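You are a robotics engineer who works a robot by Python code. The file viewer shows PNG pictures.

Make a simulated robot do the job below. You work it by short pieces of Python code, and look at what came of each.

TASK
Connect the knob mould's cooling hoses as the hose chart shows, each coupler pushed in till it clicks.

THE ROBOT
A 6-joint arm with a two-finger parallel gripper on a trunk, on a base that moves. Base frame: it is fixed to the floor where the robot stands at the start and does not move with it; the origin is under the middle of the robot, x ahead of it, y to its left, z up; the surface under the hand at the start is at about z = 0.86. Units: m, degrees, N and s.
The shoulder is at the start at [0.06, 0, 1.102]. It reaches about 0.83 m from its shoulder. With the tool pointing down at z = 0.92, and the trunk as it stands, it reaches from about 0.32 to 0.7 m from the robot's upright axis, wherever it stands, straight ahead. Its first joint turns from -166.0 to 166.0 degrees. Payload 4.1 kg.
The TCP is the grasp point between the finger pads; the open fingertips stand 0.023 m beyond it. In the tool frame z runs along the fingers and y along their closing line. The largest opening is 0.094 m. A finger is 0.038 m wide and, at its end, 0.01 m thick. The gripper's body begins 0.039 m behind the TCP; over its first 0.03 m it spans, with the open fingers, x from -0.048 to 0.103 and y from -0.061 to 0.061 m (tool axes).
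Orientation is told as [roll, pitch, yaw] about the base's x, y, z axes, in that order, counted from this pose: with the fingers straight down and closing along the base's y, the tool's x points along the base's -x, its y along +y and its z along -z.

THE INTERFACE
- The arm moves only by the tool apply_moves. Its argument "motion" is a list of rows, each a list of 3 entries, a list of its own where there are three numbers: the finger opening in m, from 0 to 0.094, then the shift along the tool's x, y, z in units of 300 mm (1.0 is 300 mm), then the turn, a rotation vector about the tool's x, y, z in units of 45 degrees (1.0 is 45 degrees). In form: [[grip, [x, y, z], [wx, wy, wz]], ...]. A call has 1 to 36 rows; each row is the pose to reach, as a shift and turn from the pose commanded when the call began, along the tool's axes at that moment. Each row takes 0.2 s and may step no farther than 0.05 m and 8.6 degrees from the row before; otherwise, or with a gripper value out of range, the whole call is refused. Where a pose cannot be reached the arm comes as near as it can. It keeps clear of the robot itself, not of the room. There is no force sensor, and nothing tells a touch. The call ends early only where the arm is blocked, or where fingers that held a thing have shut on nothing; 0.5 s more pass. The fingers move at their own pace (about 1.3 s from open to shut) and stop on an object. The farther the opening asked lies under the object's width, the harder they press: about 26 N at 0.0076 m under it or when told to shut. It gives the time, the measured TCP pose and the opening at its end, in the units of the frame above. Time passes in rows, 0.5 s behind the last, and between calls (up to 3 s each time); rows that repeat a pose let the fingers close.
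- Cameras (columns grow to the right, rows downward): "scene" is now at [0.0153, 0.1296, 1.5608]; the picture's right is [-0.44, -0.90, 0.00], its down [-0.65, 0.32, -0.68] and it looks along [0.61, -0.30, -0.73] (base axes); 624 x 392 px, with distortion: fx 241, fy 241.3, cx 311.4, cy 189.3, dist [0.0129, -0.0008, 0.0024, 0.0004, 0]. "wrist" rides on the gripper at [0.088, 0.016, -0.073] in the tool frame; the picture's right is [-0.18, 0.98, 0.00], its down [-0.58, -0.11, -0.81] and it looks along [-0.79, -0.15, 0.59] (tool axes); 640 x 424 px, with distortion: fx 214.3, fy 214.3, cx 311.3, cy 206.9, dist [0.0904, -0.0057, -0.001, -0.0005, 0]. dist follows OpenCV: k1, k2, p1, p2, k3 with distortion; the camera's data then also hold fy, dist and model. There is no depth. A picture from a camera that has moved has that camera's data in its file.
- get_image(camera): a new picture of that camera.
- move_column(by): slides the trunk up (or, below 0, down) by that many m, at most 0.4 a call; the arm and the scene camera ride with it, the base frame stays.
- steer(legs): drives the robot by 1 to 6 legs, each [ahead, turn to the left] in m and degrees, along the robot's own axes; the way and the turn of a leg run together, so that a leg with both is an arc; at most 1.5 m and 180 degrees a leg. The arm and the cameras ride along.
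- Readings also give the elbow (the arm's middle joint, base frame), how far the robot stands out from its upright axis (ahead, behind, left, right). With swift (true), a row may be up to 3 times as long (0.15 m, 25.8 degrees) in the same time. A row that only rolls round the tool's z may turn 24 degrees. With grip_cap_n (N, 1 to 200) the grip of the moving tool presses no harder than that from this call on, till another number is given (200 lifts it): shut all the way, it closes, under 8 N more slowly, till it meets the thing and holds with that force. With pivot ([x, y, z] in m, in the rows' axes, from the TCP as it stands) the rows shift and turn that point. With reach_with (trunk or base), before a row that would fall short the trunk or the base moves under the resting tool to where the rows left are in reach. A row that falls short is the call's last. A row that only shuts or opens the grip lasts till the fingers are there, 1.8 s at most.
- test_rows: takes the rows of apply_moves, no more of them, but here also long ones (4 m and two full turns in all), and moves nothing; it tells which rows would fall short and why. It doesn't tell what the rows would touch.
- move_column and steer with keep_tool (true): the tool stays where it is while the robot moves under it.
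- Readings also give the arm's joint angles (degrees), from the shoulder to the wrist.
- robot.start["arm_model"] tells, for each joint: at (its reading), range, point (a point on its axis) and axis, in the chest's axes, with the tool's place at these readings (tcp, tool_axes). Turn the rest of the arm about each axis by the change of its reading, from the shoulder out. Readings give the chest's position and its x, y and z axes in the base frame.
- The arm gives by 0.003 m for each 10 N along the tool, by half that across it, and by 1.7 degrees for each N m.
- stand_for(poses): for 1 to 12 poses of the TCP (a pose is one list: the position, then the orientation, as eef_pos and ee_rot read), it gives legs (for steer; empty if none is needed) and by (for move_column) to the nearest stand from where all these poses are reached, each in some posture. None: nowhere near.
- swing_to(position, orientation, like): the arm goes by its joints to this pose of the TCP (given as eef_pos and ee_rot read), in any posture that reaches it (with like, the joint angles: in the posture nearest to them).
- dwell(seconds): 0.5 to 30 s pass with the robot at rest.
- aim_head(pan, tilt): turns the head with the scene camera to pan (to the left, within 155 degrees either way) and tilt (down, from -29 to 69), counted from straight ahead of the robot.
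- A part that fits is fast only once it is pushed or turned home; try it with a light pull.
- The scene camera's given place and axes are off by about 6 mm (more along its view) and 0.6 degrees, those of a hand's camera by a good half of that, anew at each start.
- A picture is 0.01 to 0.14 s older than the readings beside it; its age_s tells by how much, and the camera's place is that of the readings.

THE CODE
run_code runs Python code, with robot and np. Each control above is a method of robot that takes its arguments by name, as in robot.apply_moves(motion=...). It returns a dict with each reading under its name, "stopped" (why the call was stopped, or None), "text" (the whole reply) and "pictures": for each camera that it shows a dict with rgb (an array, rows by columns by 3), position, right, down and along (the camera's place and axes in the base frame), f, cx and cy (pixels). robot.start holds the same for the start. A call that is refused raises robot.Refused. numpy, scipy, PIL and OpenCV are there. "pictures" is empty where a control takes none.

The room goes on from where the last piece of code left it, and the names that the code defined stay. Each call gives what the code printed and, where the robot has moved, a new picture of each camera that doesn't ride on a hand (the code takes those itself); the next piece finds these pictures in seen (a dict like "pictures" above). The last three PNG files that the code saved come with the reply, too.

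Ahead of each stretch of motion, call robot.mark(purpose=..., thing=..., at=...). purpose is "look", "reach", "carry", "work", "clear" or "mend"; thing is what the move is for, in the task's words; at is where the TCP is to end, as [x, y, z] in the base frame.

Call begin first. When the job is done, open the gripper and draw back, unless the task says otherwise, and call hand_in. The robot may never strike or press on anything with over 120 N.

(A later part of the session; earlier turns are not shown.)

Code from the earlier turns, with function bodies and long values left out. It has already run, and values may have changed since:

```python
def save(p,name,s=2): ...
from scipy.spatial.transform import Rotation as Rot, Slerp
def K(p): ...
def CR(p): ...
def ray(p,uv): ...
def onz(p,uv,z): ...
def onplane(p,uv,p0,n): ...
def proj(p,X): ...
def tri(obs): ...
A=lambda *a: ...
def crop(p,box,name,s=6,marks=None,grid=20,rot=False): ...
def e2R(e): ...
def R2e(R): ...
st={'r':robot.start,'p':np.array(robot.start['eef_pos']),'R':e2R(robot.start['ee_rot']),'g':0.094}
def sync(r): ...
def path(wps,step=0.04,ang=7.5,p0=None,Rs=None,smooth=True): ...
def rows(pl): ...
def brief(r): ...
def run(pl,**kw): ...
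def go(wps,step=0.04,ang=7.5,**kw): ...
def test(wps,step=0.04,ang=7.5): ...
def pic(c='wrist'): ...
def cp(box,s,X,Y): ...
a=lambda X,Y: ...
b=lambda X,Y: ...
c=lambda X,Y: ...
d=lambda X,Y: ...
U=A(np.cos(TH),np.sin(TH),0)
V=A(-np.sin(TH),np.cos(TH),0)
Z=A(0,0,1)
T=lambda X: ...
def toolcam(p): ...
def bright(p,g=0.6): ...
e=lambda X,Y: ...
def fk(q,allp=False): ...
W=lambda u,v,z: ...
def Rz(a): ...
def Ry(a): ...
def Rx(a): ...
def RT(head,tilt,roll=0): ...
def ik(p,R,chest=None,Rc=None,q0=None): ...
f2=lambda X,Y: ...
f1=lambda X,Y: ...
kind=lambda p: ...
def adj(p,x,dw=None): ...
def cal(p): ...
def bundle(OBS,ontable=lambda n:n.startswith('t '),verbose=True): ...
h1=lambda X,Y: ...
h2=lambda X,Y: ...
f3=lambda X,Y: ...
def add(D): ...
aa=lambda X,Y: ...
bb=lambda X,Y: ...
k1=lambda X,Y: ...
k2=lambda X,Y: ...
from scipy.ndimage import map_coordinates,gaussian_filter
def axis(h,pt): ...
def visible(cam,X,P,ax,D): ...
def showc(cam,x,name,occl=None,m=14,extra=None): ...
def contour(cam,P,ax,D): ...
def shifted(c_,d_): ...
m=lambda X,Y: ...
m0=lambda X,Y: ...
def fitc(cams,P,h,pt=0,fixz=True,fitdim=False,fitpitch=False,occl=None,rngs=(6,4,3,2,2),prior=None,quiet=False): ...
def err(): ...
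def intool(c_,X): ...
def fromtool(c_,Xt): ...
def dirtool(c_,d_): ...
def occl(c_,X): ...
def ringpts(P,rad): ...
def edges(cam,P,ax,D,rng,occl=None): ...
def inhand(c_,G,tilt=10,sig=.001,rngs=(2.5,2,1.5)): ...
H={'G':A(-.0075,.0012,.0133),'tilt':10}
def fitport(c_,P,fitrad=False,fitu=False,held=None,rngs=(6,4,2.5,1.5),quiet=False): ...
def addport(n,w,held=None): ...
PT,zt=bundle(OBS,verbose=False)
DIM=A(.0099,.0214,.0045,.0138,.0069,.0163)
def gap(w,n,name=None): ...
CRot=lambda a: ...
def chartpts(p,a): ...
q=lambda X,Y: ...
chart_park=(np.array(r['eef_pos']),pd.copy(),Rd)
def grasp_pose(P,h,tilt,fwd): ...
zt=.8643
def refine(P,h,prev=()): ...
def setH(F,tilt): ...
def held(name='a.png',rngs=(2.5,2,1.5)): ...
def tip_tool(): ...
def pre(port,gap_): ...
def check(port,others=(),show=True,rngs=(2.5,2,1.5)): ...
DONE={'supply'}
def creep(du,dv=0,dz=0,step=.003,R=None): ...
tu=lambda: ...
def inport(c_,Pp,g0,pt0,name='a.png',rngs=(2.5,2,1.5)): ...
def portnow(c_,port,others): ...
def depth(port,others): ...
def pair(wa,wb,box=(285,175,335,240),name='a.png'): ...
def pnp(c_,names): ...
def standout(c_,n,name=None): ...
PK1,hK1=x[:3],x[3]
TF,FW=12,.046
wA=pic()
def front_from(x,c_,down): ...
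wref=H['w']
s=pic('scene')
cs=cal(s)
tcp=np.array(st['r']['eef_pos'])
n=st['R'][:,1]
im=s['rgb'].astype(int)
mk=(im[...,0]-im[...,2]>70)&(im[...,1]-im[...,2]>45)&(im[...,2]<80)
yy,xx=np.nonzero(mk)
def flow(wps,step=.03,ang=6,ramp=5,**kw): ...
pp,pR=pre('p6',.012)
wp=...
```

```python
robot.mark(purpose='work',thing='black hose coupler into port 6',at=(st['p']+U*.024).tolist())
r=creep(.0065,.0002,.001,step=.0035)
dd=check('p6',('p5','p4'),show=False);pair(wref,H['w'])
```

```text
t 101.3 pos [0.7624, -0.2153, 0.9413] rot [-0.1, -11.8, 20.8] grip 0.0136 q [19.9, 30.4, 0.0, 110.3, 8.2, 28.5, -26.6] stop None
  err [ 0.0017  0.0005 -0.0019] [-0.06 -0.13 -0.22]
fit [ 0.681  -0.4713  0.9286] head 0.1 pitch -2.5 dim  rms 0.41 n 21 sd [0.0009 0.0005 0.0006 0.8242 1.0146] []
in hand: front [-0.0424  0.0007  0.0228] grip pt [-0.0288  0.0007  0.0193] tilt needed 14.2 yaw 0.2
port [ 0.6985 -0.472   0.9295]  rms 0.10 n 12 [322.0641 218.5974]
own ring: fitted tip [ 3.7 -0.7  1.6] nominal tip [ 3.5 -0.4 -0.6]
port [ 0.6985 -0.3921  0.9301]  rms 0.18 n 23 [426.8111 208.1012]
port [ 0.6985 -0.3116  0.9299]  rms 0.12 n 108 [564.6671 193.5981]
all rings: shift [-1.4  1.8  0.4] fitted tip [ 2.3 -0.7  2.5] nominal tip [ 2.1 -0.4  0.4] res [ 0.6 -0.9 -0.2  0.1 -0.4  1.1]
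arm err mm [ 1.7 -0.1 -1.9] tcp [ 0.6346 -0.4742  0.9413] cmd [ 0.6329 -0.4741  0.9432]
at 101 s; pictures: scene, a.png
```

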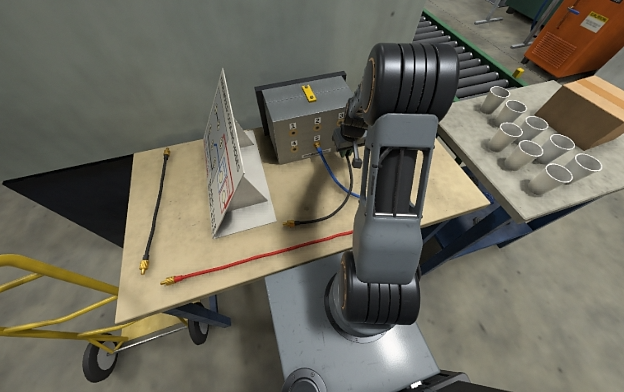

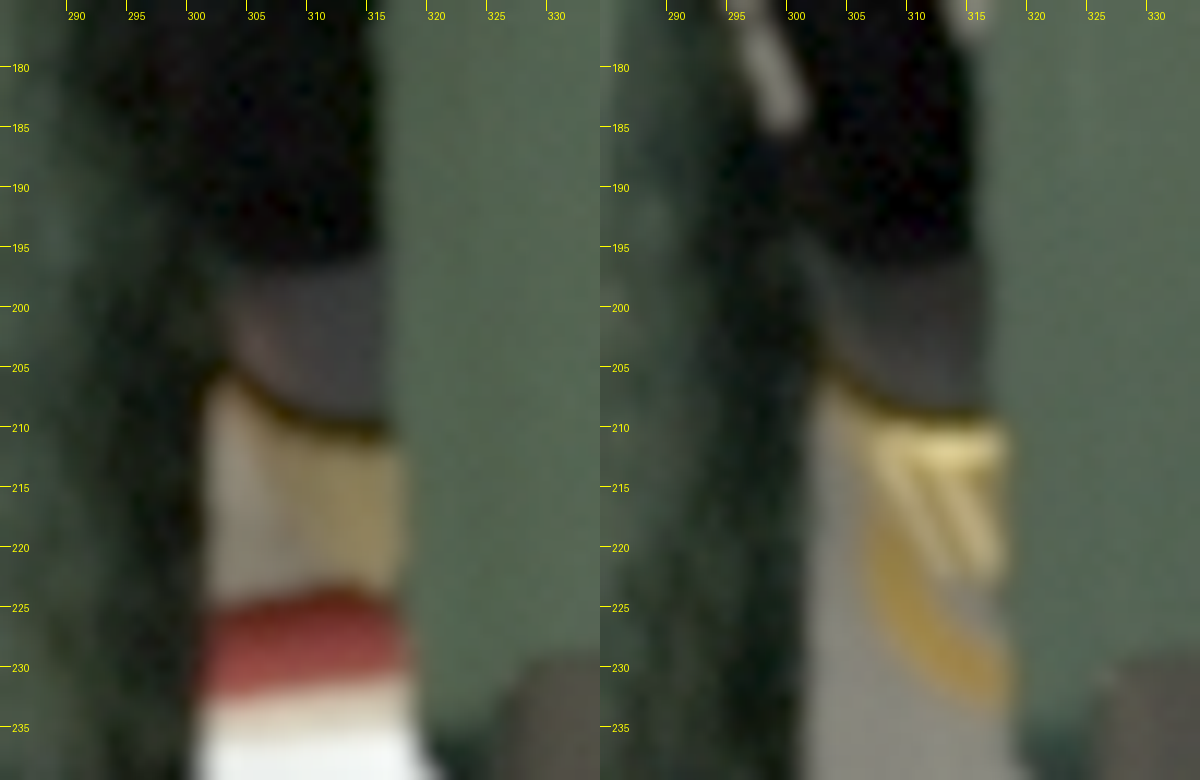

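```python
def tipdepth(port,others):
    w=pic();c_=cal(w);Pp=portnow(c_,port,others);d_=Pp-fromtool(c_,tip_tool());H['w']=w
    print('   depth %.1f  dv %.1f dz %.1f'%(-d_@U*1e3,d_@V*1e3,d_[2]*1e3),'arm err',(T(err())*1e3).round(1),'tcp u %.4f cmd u %.4f'%(tu(),st['p']@U));return -d_@U
O=('p5','p4');tipdepth('p6',O)
r=creep(.008,-.0003,.0006,step=.0027);dp=tipdepth('p6',O);pair(wref,H['w'])
```

```text
depth -1.8  dv -0.7 dz 0.5 arm err [ 1.7 -0.1 -1.9] tcp u 0.6346 cmd u 0.6329
t 102.3 pos [0.7675, -0.2119, 0.9424] rot [0.1, -11.4, 20.8] grip 0.0136 q [19.5, 31.3, 0.0, 108.5, 7.5, 29.7, -25.6] stop None
  err [-0.0008  0.0013 -0.0014] [-0.02  0.32 -0.18]
   depth 4.4  dv -0.3 dz -0.0 arm err [-0.3  1.5 -1.4] tcp u 0.6406 cmd u 0.6409
at 102 s; pictures: scene, a.png
```

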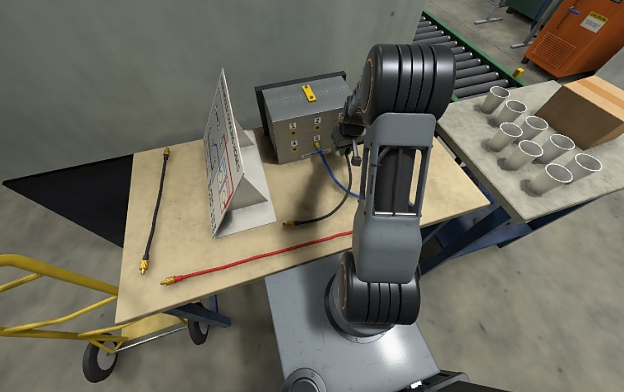

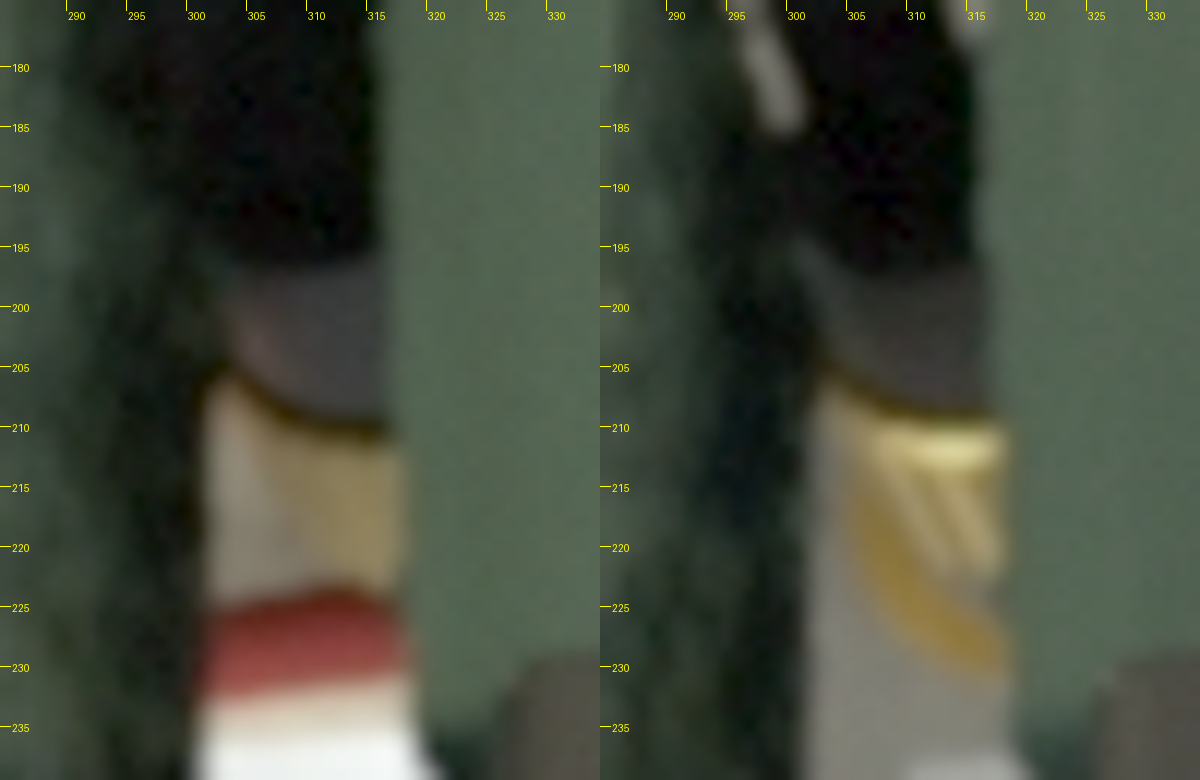

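```python
r=creep(.007,step=.0035);dp=tipdepth('p6',O)
if dp>.008:
    r=creep(.008,step=.003);dp=tipdepth('p6',O)
    r=creep(.003,step=.003);dp=tipdepth('p6',O)
pair(wref,H['w'])
```

```text
t 102.9 pos [0.7723, -0.2103, 0.9429] rot [0.0, -11.2, 20.8] grip 0.0135 q [19.3, 32.0, 0.0, 107.1, 7.1, 30.5, -25.0] stop None
  err [-0.0025  0.0004 -0.0009] [-0.18  0.47 -0.2 ]
   depth 8.9  dv -0.2 dz -0.1 arm err [-2.2  1.3 -0.9] tcp u 0.6456 cmd u 0.6479
t 103.8 pos [0.7772, -0.2094, 0.9435] rot [0.1, -11.0, 21.0] grip 0.0136 q [19.0, 33.0, 0.0, 105.6, 6.8, 31.4, -24.5] stop None
  err [-0.0051 -0.0015 -0.0003] [-0.16  0.69  0.02]
   depth 14.6  dv -0.5 dz 0.9 arm err [-5.3  0.4 -0.3] tcp u 0.6505 cmd u 0.6559
t 104.3 pos [0.7797, -0.2078, 0.9419] rot [0.1, -10.6, 20.9] grip 0.0136 q [19.0, 33.4, 0.0, 104.9, 6.7, 32.0, -24.3] stop None
  err [-0.0054 -0.001  -0.0019] [-0.3   1.06 -0.08]
   depth 16.6  dv -0.5 dz 1.6 arm err [-5.4  1.  -1.9] tcp u 0.6534 cmd u 0.6589
at 104 s; pictures: scene, a.png
```

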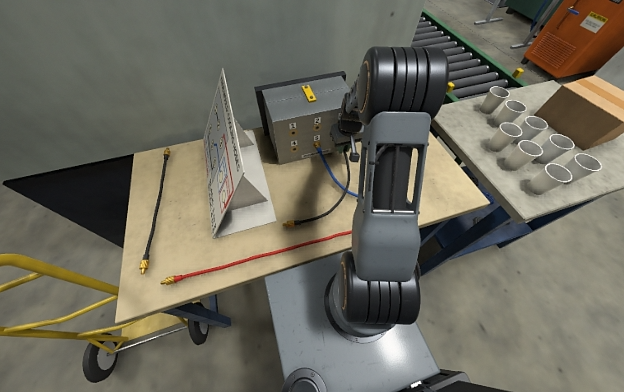

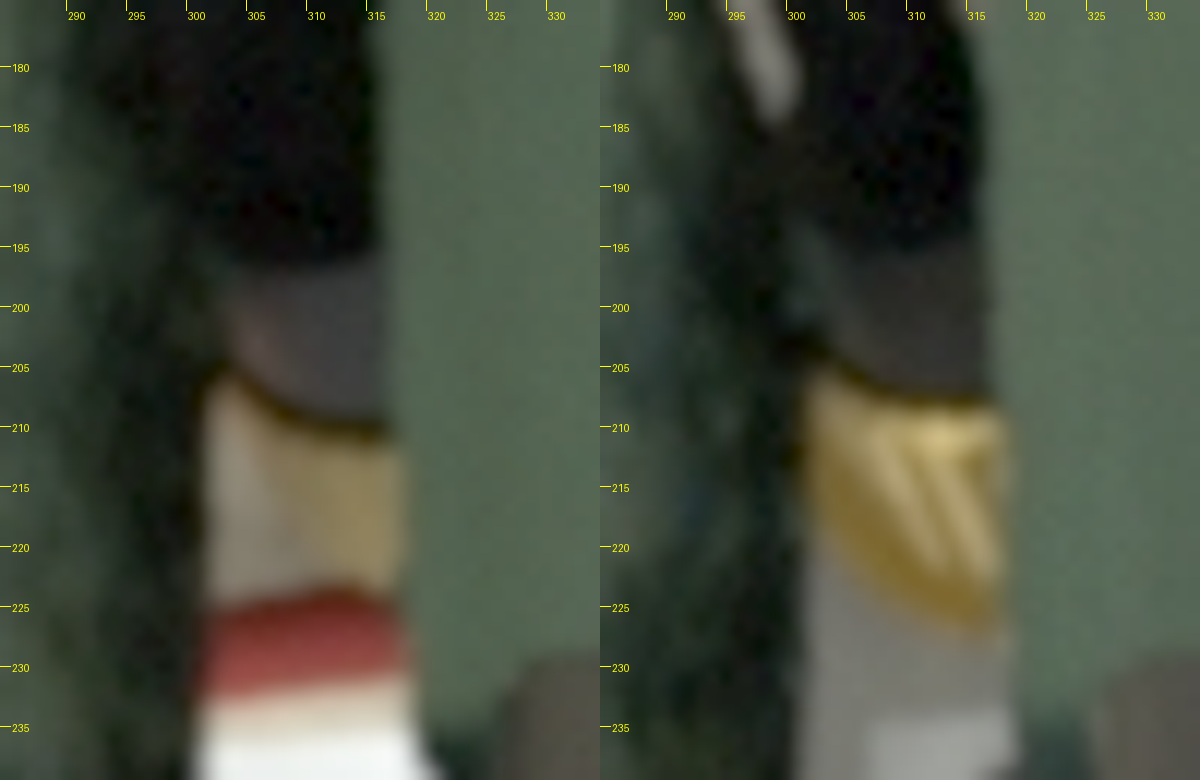

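```python
r=creep(.003,step=.003);dp=tipdepth('p6',O);wa=H['w']
back=err()@U-.0035
r=creep(back,step=.006);dp2=tipdepth('p6',O);pair(wa,H['w'])
```

```text
t 104.7 pos [0.7805, -0.2076, 0.9421] rot [0.2, -10.4, 20.8] grip 0.0136 q [18.8, 33.7, 0.0, 104.4, 6.4, 32.4, -23.9] stop None
  err [-0.0074 -0.0019 -0.0017] [-0.28  1.28 -0.16]
   depth 17.0  dv -0.2 dz 1.2 arm err [-7.6  0.9 -1.7] tcp u 0.6543 cmd u 0.6619
t 105.6 pos [0.7802, -0.2078, 0.9416] rot [0.0, -11.5, 21.1] grip 0.0135 q [19.2, 32.8, 0.0, 106.0, 7.5, 30.4, -25.3] stop None
  err [ 0.0027  0.0019 -0.0022] [-0.07  0.19  0.1 ]
   depth 17.0  dv -0.4 dz 0.6 arm err [ 3.1  0.8 -2.2] tcp u 0.6539 cmd u 0.6508
at 106 s; pictures: scene, a.png
```

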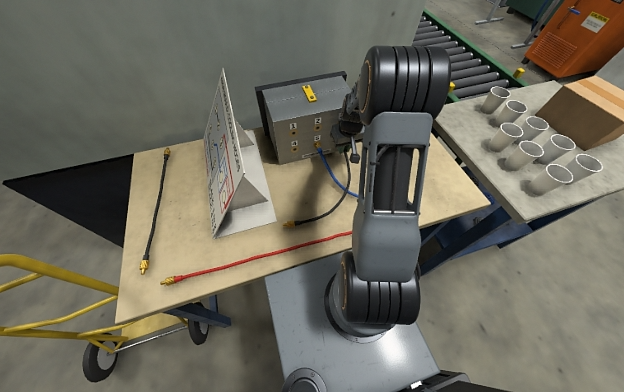

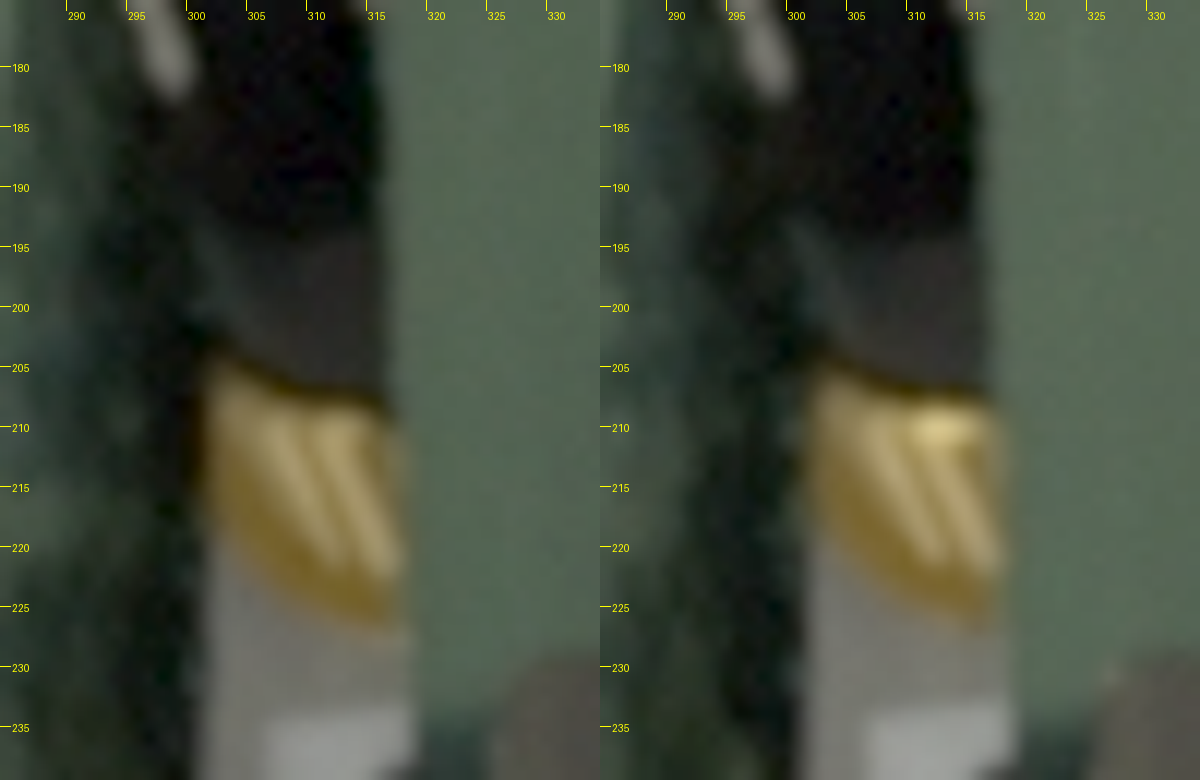

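```python
def release(to,Rto,thing,g=.034):
    p=st['p']+U*(err()@U)*.8;R=st['R']
    robot.mark(purpose='clear',thing=thing,at=to.tolist())
    return run([(p,R,0),(p,R,g)]+path([(p+Z*.04-U*.004,R,g),(to,Rto,g)],step=.035,p0=p))
r=release(W(.615,-.43,1.05),RT(10,12),'black hose coupler in port 6');DONE.add('p6')
w=pic();c_=pnp(cal(w),['p1','p2','p3','p4']);standout(c_,'p5');standout(c_,'p6');save(w,'b.png',2)
uv=proj(c_,[PT['p5'],PT['p6']]);crop(bright(w),(int(uv[1,0]-30),int(uv[0,1]-50),int(uv[0,0]+30),int(uv[1,1]+25)),'a.png',10,marks=proj(c_,np.vstack([contour(c_,PT[n],U,DIM)[0][contour(c_,PT[n],U,DIM)[2]!=2][::2] for n in('p5','p6')])))
s=pic('scene');crop(s,(260,190,360,250),'c.png',10)
```

```text
t 107.9 pos [0.7284, -0.1801, 1.0501] rot [-0.4, -12.0, 30.8] grip 0.0344 q [15.6, 13.5, 0.0, 113.4, 7.2, 42.2, -30.3] stop None
  err [0.0001 0.0009 0.0001] [-0.34 -0.2  -0.28]
pnp [ 3.   0.1 -0.2  1.   0.8 -0.6] res 5.9
p5 shoulder stands out mm [21.5 21.9 22.  22.2 22.2] median 22.0
p6 shoulder stands out mm [20.2 20.7 21.1 21.3 21.6] median 21.1
at 108 s; pictures: scene, b.png, a.png, c.png
```

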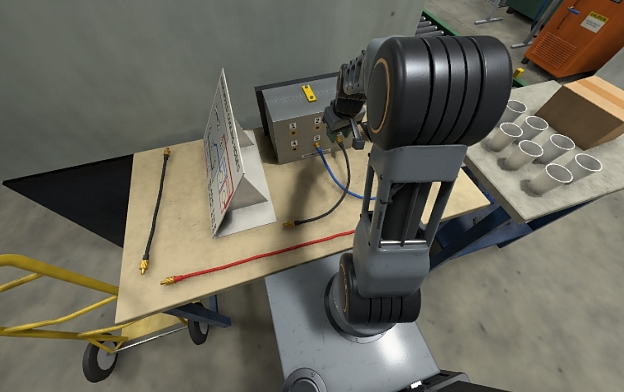

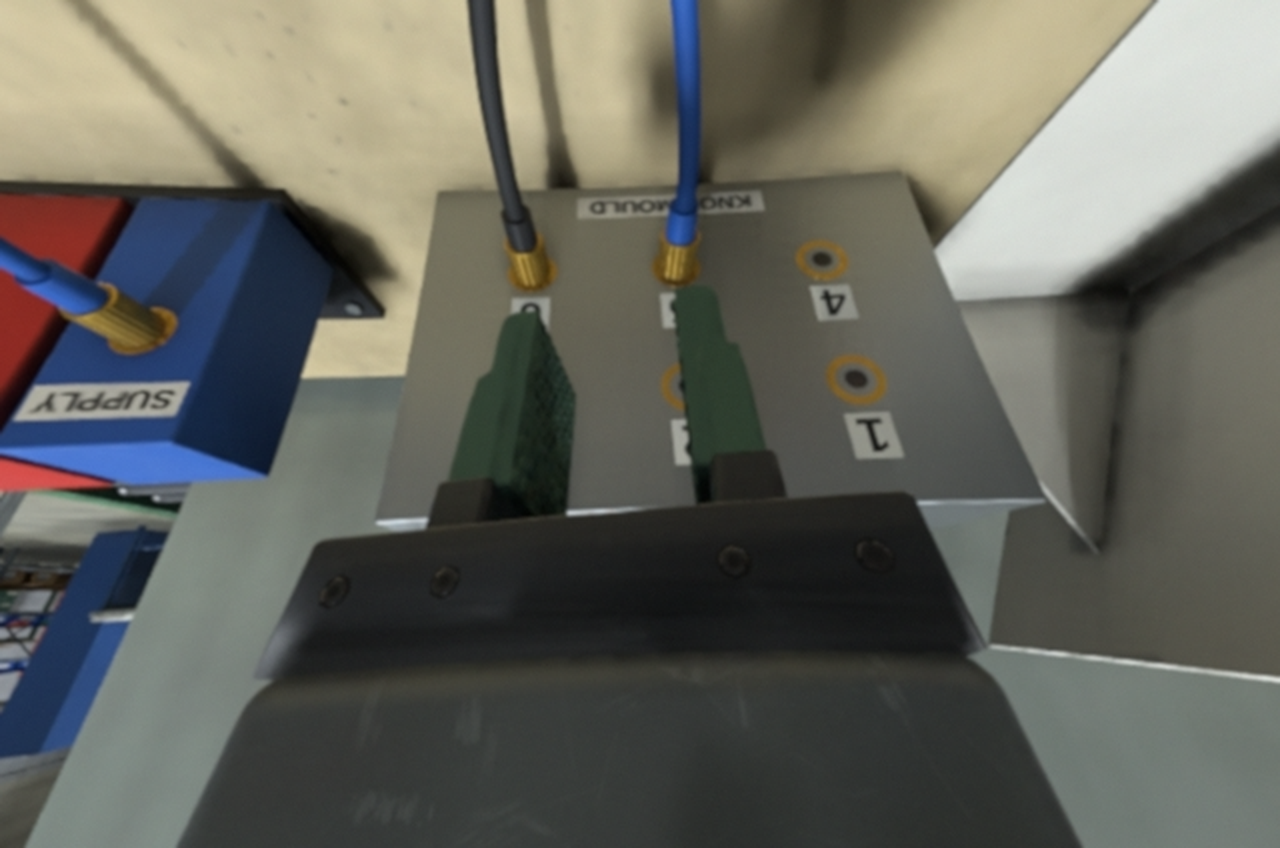

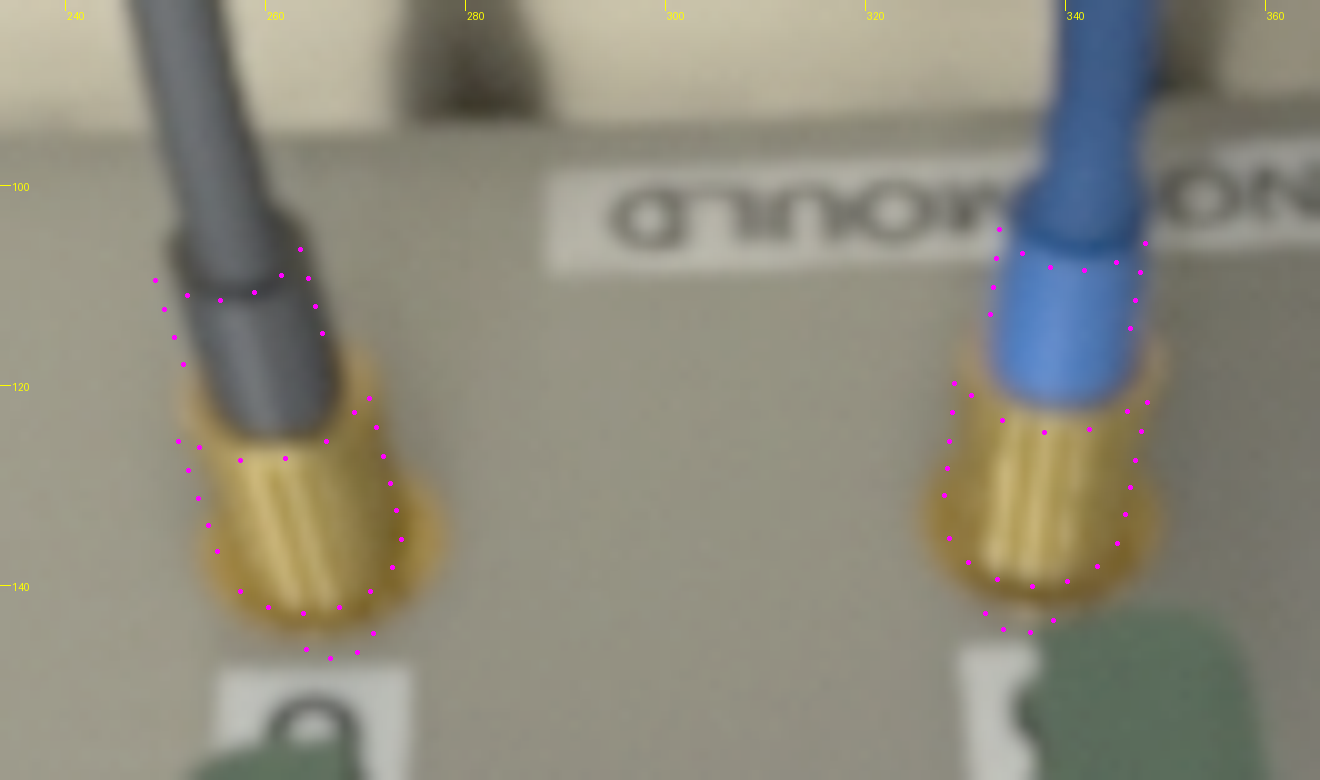

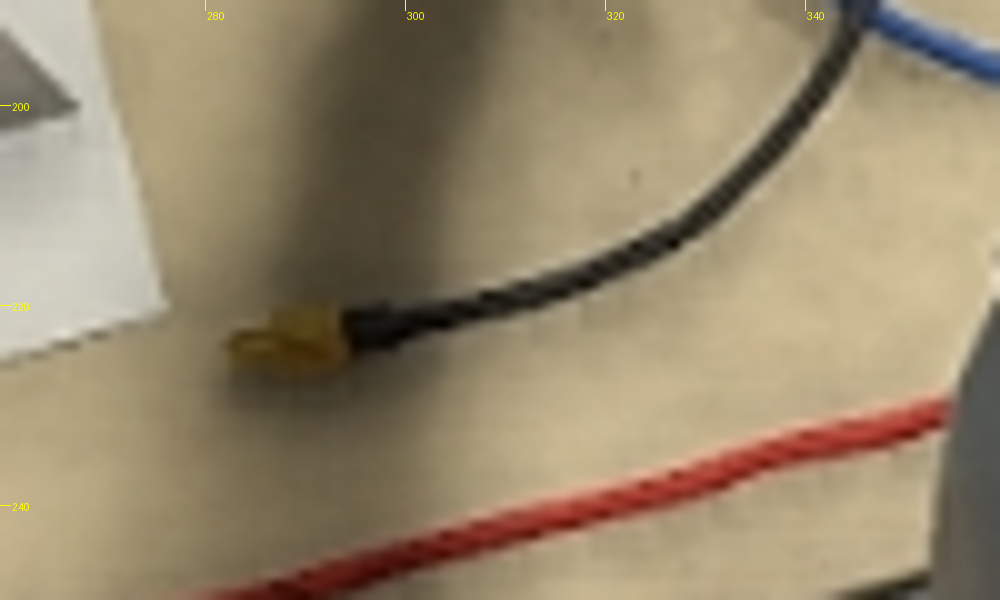

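```python
R=RT(0,12);p=W(.6503,-.3942,.9425)
robot.mark(purpose='work',thing='blue hose coupler, press home in port 5',at=p.tolist())
r=go([(p+Z*.035-U*.003,R,.032),(p,R,.028)],step=.028)
c_,Pp=depth('p5',('p4','p6'))
```

```text
t 109.5 pos [0.748, -0.1339, 0.941] rot [-0.2, -12.4, 21.0] grip 0.0286 q [9.0, 30.0, 0.0, 111.5, 4.0, 26.4, -12.6] stop None
  err [-0.0004  0.0011 -0.0015] [-0.04 -0.44 -0.04]
   port from tcp (u,v,z) mm [ 45.9  -0.  -10.9] arm err [ 0.   1.1 -1.5] cmd u 0.6503
at 109 s; pictures: scene
```

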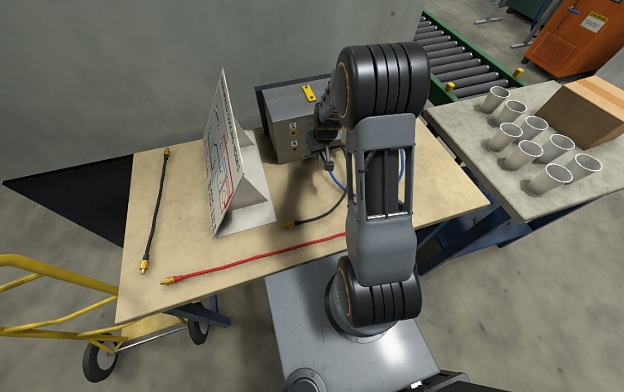

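```python
r=run([(p,R,0)]);depth('p5',('p4','p6'));wa=pic()
if r['grip_width']<.015:
    r=creep(.010,step=.0035);depth('p5',('p4','p6'))
    r=creep(.0025,step=.003);depth('p5',('p4','p6'))
pair(wa,pic())
```

```text
t 110.4 pos [0.7485, -0.1351, 0.9415] rot [-0.2, -12.4, 21.1] grip 0.0135 q [9.1, 29.9, 0.0, 111.6, 4.0, 26.4, -12.7] stop None
  err [ 0.0001 -0.0001 -0.001 ] [-0.04 -0.44  0.06]
   port from tcp (u,v,z) mm [ 46.2   0.6 -11. ] arm err [ 0.1 -0.2 -1. ] cmd u 0.6503
t 111.5 pos [0.7508, -0.1331, 0.9421] rot [-0.1, -10.8, 21.1] grip 0.0136 q [8.9, 31.0, 0.0, 109.6, 3.4, 28.8, -11.8] stop None
  err [-0.0069 -0.0017 -0.0004] [-0.52  1.08  0.08]
   port from tcp (u,v,z) mm [ 43.8  -0.  -11.4] arm err [-7.1  0.9 -0.4] cmd u 0.6603
t 112.0 pos [0.751, -0.133, 0.9423] rot [-0.1, -10.5, 21.1] grip 0.0135 q [8.9, 31.2, 0.0, 109.1, 3.3, 29.3, -11.8] stop None
  err [-0.009  -0.0025 -0.0002] [-0.63  1.36  0.08]
   port from tcp (u,v,z) mm [ 43.6  -0.  -11.6] arm err [-9.3  0.9 -0.2] cmd u 0.6628
at 112 s; pictures: scene, a.png
```

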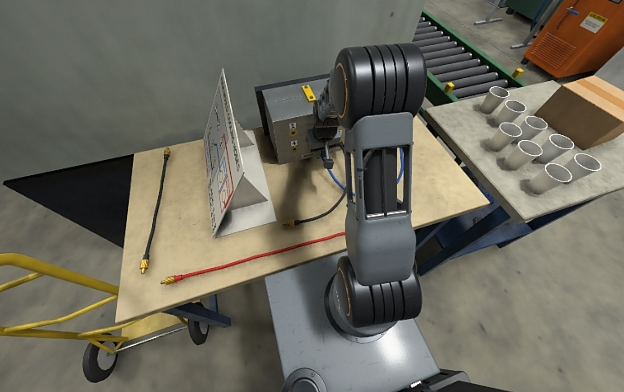

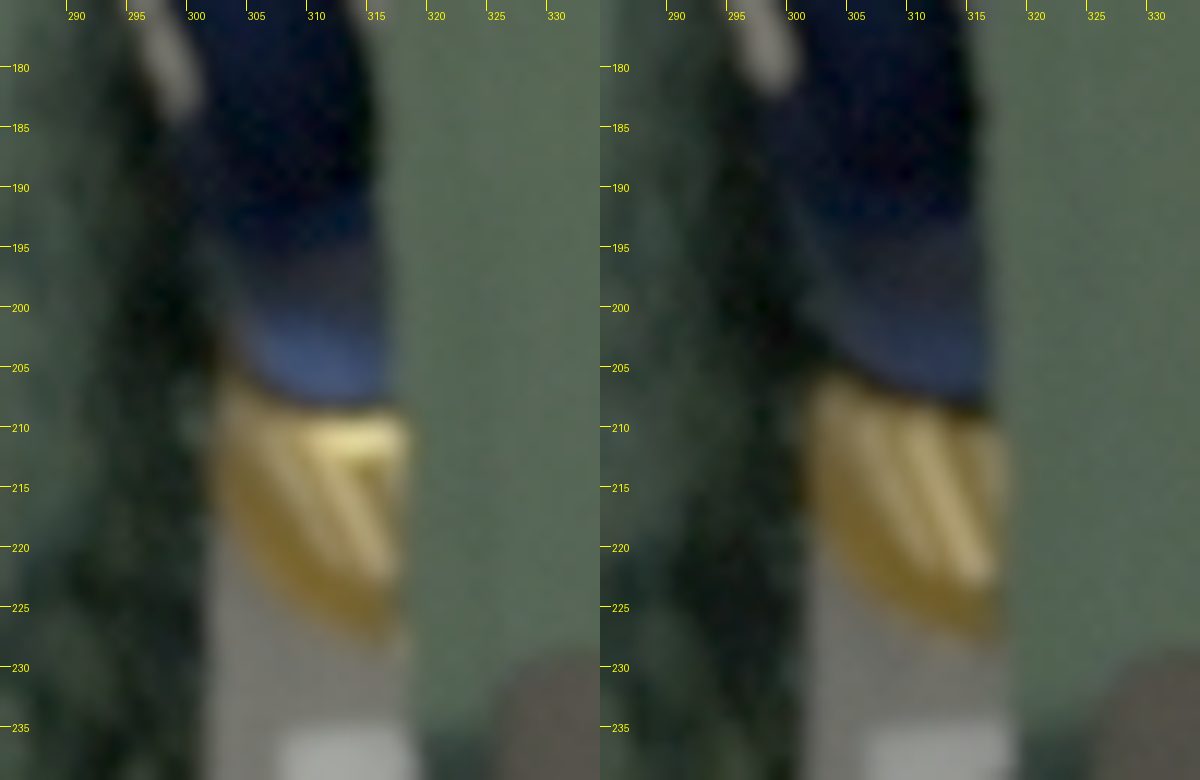

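```python
r=creep(err()@U-.0045,step=.007);depth('p5',('p4','p6'))
cs=cal(s);x=fitc([cs],onz(cs,(286,223.5),zt+.01),85,rngs=(2,1.5,1));PK,hK=x[:3],x[3]
r=release(W(.615,-.37,1.05),RT(12,12),'blue hose coupler in port 5')
w=pic();c_=pnp(cal(w),['p1','p3','p4','p6']);standout(c_,'p5');standout(c_,'p6');save(w,'b.png',2)
gp,gR=grasp_pose(PK,hK,TF,FW)
wp=[(W(.52,-.30,1.03),RT(60,12),.034),(gp+Z*.09,gR,.034),(gp+Z*.05,gR,.034)];test(wp+[(gp,gR,.03)]);print(ik(gp,gR),ik(gp+Z*.05,gR))
```

```text
t 112.6 pos [0.7505, -0.1332, 0.9419] rot [-0.3, -12.1, 21.2] grip 0.0135 q [9.0, 30.1, 0.0, 111.1, 3.9, 26.9, -12.5] stop None
  err [ 0.0034  0.0023 -0.0006] [-0.24 -0.2   0.14]
   port from tcp (u,v,z) mm [ 43.8  -0.2 -11.2] arm err [ 4.   0.9 -0.6] cmd u 0.6490
fit [ 0.4617 -0.2209  0.8743] head 80.8 pitch 0.0 dim  rms 0.25 n 81 sd [0.0006 0.0005 0.     1.5363 0.001 ] []
t 115.0 pos [0.7046, -0.1241, 1.0505] rot [-0.3, -12.2, 33.2] grip 0.0345 q [7.2, 11.7, 0.0, 116.1, 5.8, 40.7, -23.5] stop None
  err [-0.0021  0.0009  0.0005] [-0.14 -0.33  0.14]
pnp [-0.5 -0.5  0.2 -0.8 -0.7 -0.6] res 6.1
p5 shoulder stands out mm [21.2 21.5 21.8 21.9 21.8] median 21.8
p6 shoulder stands out mm [21.5 21.3 21.4 21.7 21.4] median 21.4
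every row is in reach
(array([  -5.3,   21. ,    0. ,  146.2,   50.6,   15.1, -124.9]), 0.0) (array([  -5.3,    9.5,    0. ,  146.9,   30.3,   23.5, -103.5]), 0.0)
at 115 s; pictures: scene, b.png
```

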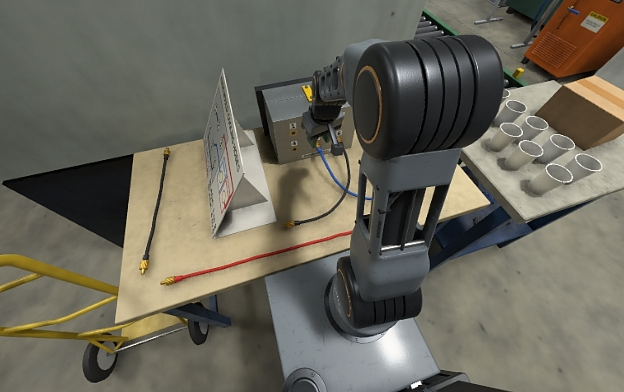

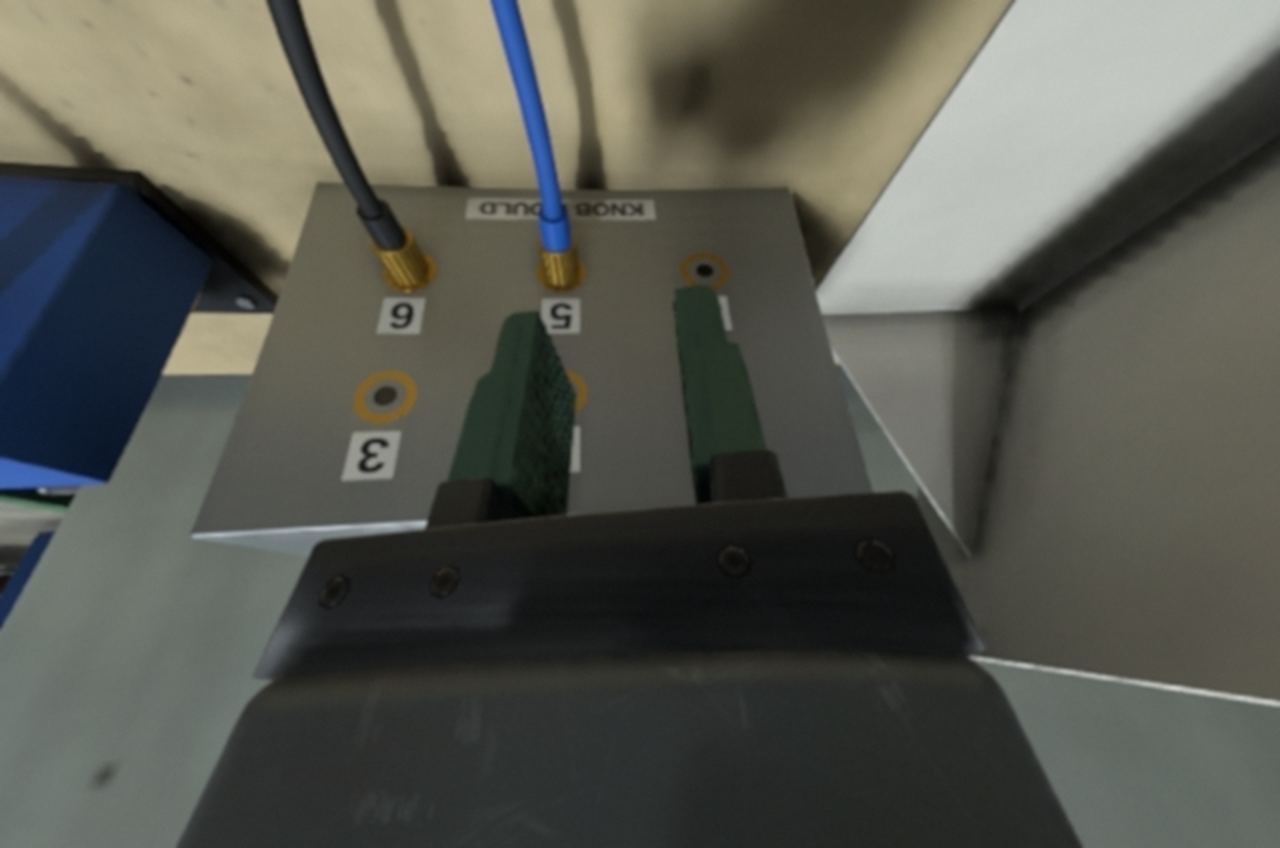

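```python
for n,(p_,R_) in {'tail':(gp,gR),'redR':grasp_pose(W(.378,-.511,.8743),-92,TF,FW),'redRup':(grasp_pose(W(.378,-.511,.8743),-92,TF,FW)[0]+Z*.045,RT(-92,12)),'blk1':grasp_pose(PK1,hK1,TF,FW),'ret':(W(.665,-.729,.976),RT(0,12)),'park':(chart_park[1],chart_park[2])}.items():
    print(n,*ik(p_,R_,W(.08,-.326,1.102),Rz(20.7)))
robot.mark(purpose='reach',thing='black hose, free coupler',at=gp.tolist())
r=robot.steer(legs=[[-.054,0]]);sync(r);print(r['stopped'],r['robot x, y, heading'],T(np.array(r['chest position'])))
wp=[(W(.50,-.30,1.02),RT(60,12),.034),(gp+Z*.09,gR,.034),(gp+Z*.05,gR,.034)];test(wp+[(gp,gR,.03)])
r=go(wp)
def look(P,h):
    global wA
    wA=pic();cA=cal(wA)
    x=fitc([cA],P,h,occl=occl,rngs=(10,7,4,3,2));x2=fitc([cA],x[:3],x[3],fixz=False,occl=occl);fitc([cA],x[:3],x[3],fitpitch=True,occl=occl);showc(bright(cA),x,'a.png',occl);save(wA,'b.png',2)
    P=x[:3]*.75+x2[:3]*.25;P[2]=zt+.01;return P,(x[3]+x2[3])/2
PK,hK=look(PK,hK)
```

```text
tail [  -4.7   25.8    0.   135.8   37.6   19.4 -112.1] 0.0
redR [ 22.6  21.7   0.  145.1 -52.   14.3 119.8] 0.0
redRup [ 22.6  11.5   0.  145.7 -32.1  21.5  98.9] 0.0
blk1 [ -51.8   73.6    0.    39.1   10.7   73.7 -124.3] 0.001
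ret [ 39.2  64.7   0.   40.5   8.3  65.7 -42.3] 0.001
park [-9.8 40.   0.  65.4 31.2 72.   0.3] 0.0
None [0.1866, -0.2731, 20.8] [ 0.0789 -0.3259  1.102 ]
every row is in reach
t 119.0 pos [0.5188, -0.0878, 0.9341] rot [-0.3, -11.7, 101.7] grip 0.0345 q [-4.4, 16.4, 0.0, 136.6, 26.2, 26.3, -99.8] stop None
  err [-0.0008 -0.002  -0.002 ] [-0.23 -0.35 -0.21]
fit [ 0.4592 -0.2217  0.8743] head 81.2 pitch 0.0 dim  rms 0.46 n 75 sd [0.0002 0.0002 0.     0.4745 0.001 ] []
fit [ 0.4593 -0.2214  0.8741] head 81.3 pitch 0.0 dim  rms 0.46 n 75 sd [0.0002 0.0013 0.001  0.4897 0.001 ] []
fit [ 0.4592 -0.2216  0.8743] head 81.2 pitch 0.3 dim  rms 0.45 n 75 sd [0.0002 0.0004 0.     0.4748 0.6569] []
a.png box (284, 111, 342, 187) scale 11
at 119 s; pictures: scene, a.png, b.png
```

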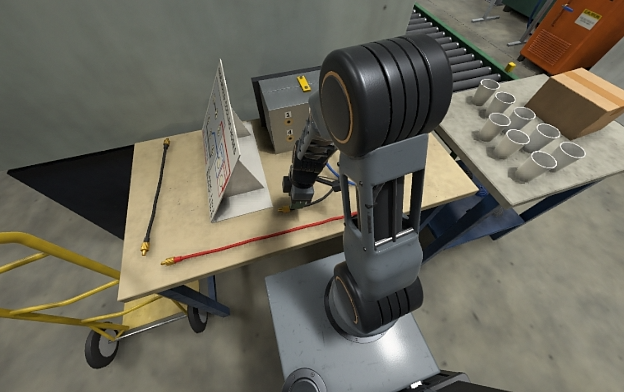

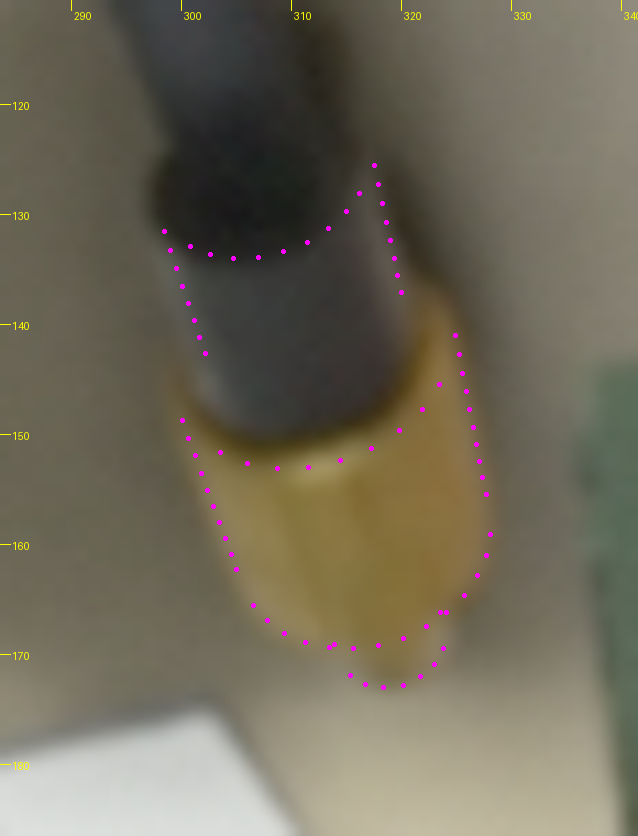

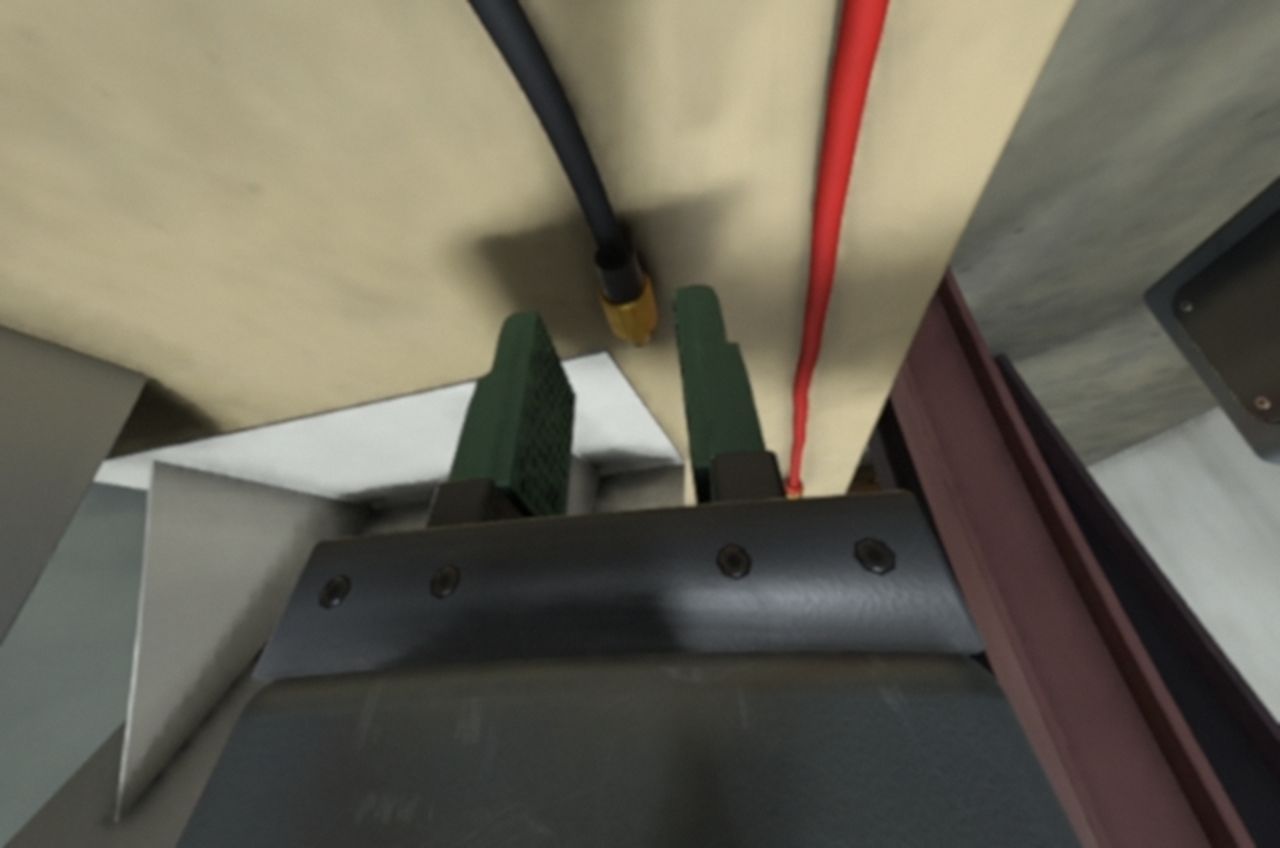

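```python
def take(P,h):
    global wref
    gp,gR=grasp_pose(P,h,TF,FW)
    r=go([(gp-err()*.6,gR,.03)],step=.02)
    x=refine(P,h,[wA]);c_=cal(H['w']);tc_=fromtool(c_,A(0,.0007,0))
    down=.5*(r['eef_pos'][2]-.8743)+.2*(tc_[2]-.8743)+.3*(tc_[2]-x[2])
    F=front_from(x,c_,down);t=np.radians(TF);fwd=-F[0]*np.cos(t)+F[2]*np.sin(t);print('F',F,'fwd %.1f down %.1f'%(fwd*1e3,down*1e3))
    setH(F,TF)
    if .0445<fwd<.049 and abs(F[1])<.0035 and down<.0135:
        r=run([(st['p'],st['R'],0)]);held('b.png');wref=H['w']
take(PK,hK)
```

```text
t 120.1 pos [0.5176, -0.0875, 0.8869] rot [-0.3, -11.7, 102.2] grip 0.0294 q [-4.5, 25.6, 0.0, 136.2, 37.1, 18.9, -112.1] stop None
  err [-0.0008 -0.0014 -0.0003] [-0.23 -0.35 -0.14]
fit [ 0.4598 -0.2228  0.8743] head 81.5 pitch -0.0 dim  rms 0.35 n 71 sd [0.0002 0.0003 0.     0.4211 0.001 ] []
fit [ 0.4603 -0.2207  0.8734] head 81.5 pitch 0.0 dim  rms 0.36 n 146 sd [0.0002 0.001  0.0004 0.3233 0.001 ] [-0.0008 -0.0003  0.0001]
a.png box (258, 145, 370, 263) scale 7
   fwd 44.7 side -1.7 down 11.7 in tool [-0.0414 -0.0007  0.0205]
   fwd 46.9 side -1.9 down 12.7 in tool [-0.0434 -0.0009  0.0219]
tcp [ 0.4519 -0.2672  0.8869] head 81.27425814610012
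F [-0.0429 -0.0008  0.0215] fwd 46.4 down 12.5
t 121.1 pos [0.5174, -0.0875, 0.8869] rot [-0.2, -11.7, 102.1] grip 0.0134 q [-4.6, 25.5, 0.0, 136.2, 36.9, 19.0, -111.8] stop None
  err [-0.001  -0.0014 -0.0003] [-0.25 -0.25 -0.22]
fit [ 0.4586 -0.2211  0.8734] head 81.3 pitch -1.2 dim  rms 0.15 n 20 sd [0.0004 0.0009 0.0005 0.8067 0.8676] []
in hand: front [-0.0428  0.0005  0.0216] grip pt [-0.0292  0.0005  0.0185] tilt needed 12.7 yaw 0.1
b.png box (280, 165, 352, 243) scale 11
at 121 s; pictures: scene, a.png, b.png
```

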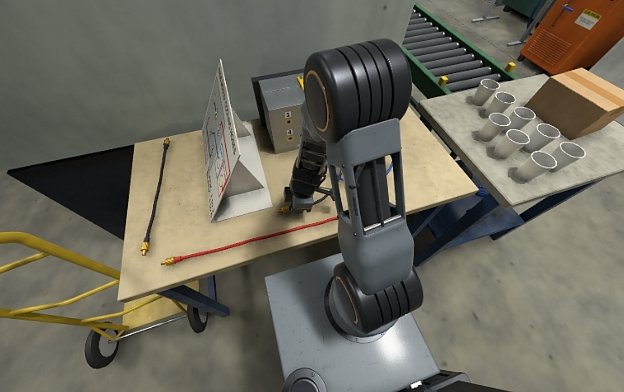

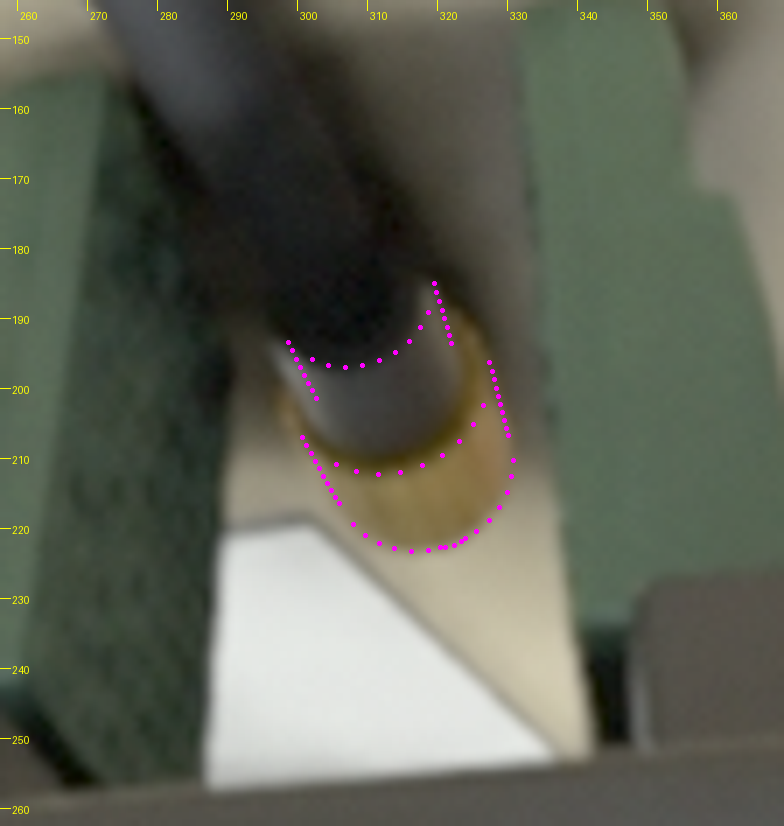

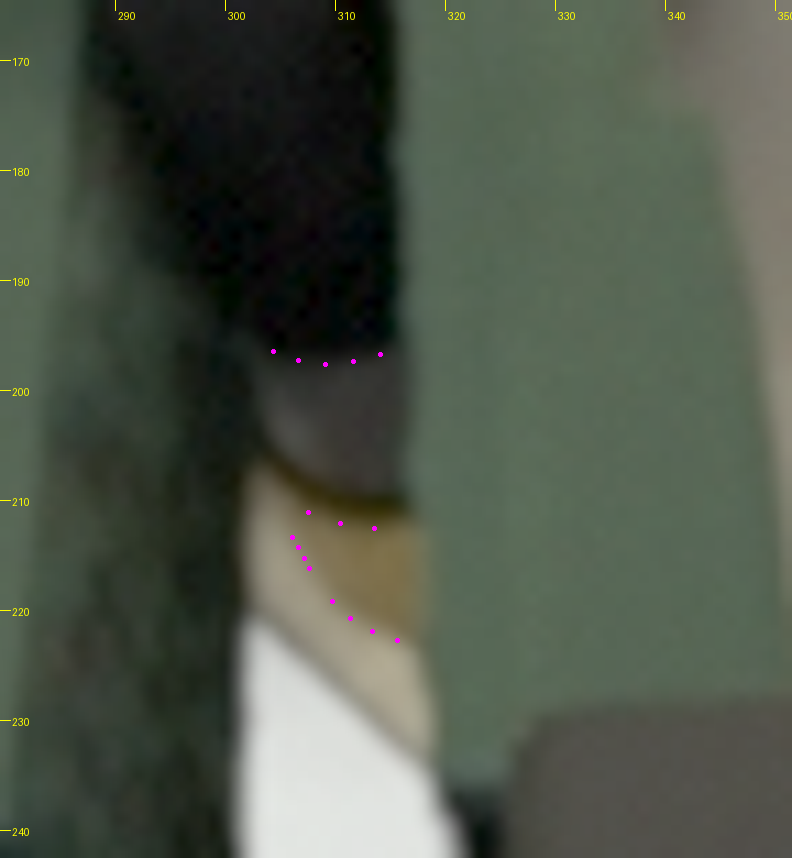

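```python
H['G']=A(-.0292,.0005,.0186);H['tilt']=12.2
pp,pR=pre('p4',.009);pp=pp+Z*.0012
robot.mark(purpose='carry',thing='black hose coupler to port 4',at=pp.tolist())
wp=[(st['p']+Z*.025+U*.005,RT(76,12),0),(W(.50,-.278,.935),RT(50,12),0),(W(.565,-.303,.943),RT(15,12),0),(W(.605,-.314,.943),RT(1,12),0),(pp,pR,0)];test(wp)
r=flow(wp,step=.03,ang=7,ramp=3)
O=('p5','p6');dd=check('p4',O);pair(wref,H['w'],name='c.png');save(H['w'],'b.png',2)
```

```text
every row is in reach
t 124.6 pos [0.7017, -0.0693, 0.9413] rot [-0.2, -12.2, 21.2] grip 0.0134 q [-1.5, 33.6, 0.0, 104.7, -0.8, 29.5, 1.8] stop None
  err [ 0.0013 -0.0006 -0.0019] [-0.18 -0.07  0.16]
fit [ 0.6769 -0.3147  0.9278] head 0.2 pitch -3.0 dim  rms 0.42 n 20 sd [0.0009 0.0005 0.0007 0.8371 1.0874] []
in hand: front [-0.0422  0.0005  0.023 ] grip pt [-0.0287  0.0004  0.0193] tilt needed 15.1 yaw 0.1
port [ 0.6985 -0.3128  0.9295]  rms 0.21 n 9 [325.3463 220.293 ]
own ring: fitted tip [7.8 1.9 2.4] nominal tip [7.4 1.8 0.1]
port [ 0.6985 -0.3929  0.9293]  rms 0.00 n 2 [236.1313 229.4907]
port [ 0.6985 -0.4733  0.929 ]  rms 0.26 n 24 [151.4205 238.2919]
all rings: shift [-0.9  1.7 -0.4] fitted tip [6.9 1.7 2.5] nominal tip [6.5 1.7 0.2] res [-0.4 -0.2  0.6  0.9 -0.7 -0.5]
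arm err mm [ 1.  -1.1 -1.9] tcp [ 0.6303 -0.3162  0.9413] cmd [ 0.6292 -0.3151  0.9432]
a.png box (286, 171, 346, 246) scale 12
at 125 s; pictures: scene, a.png, c.png, b.png
```

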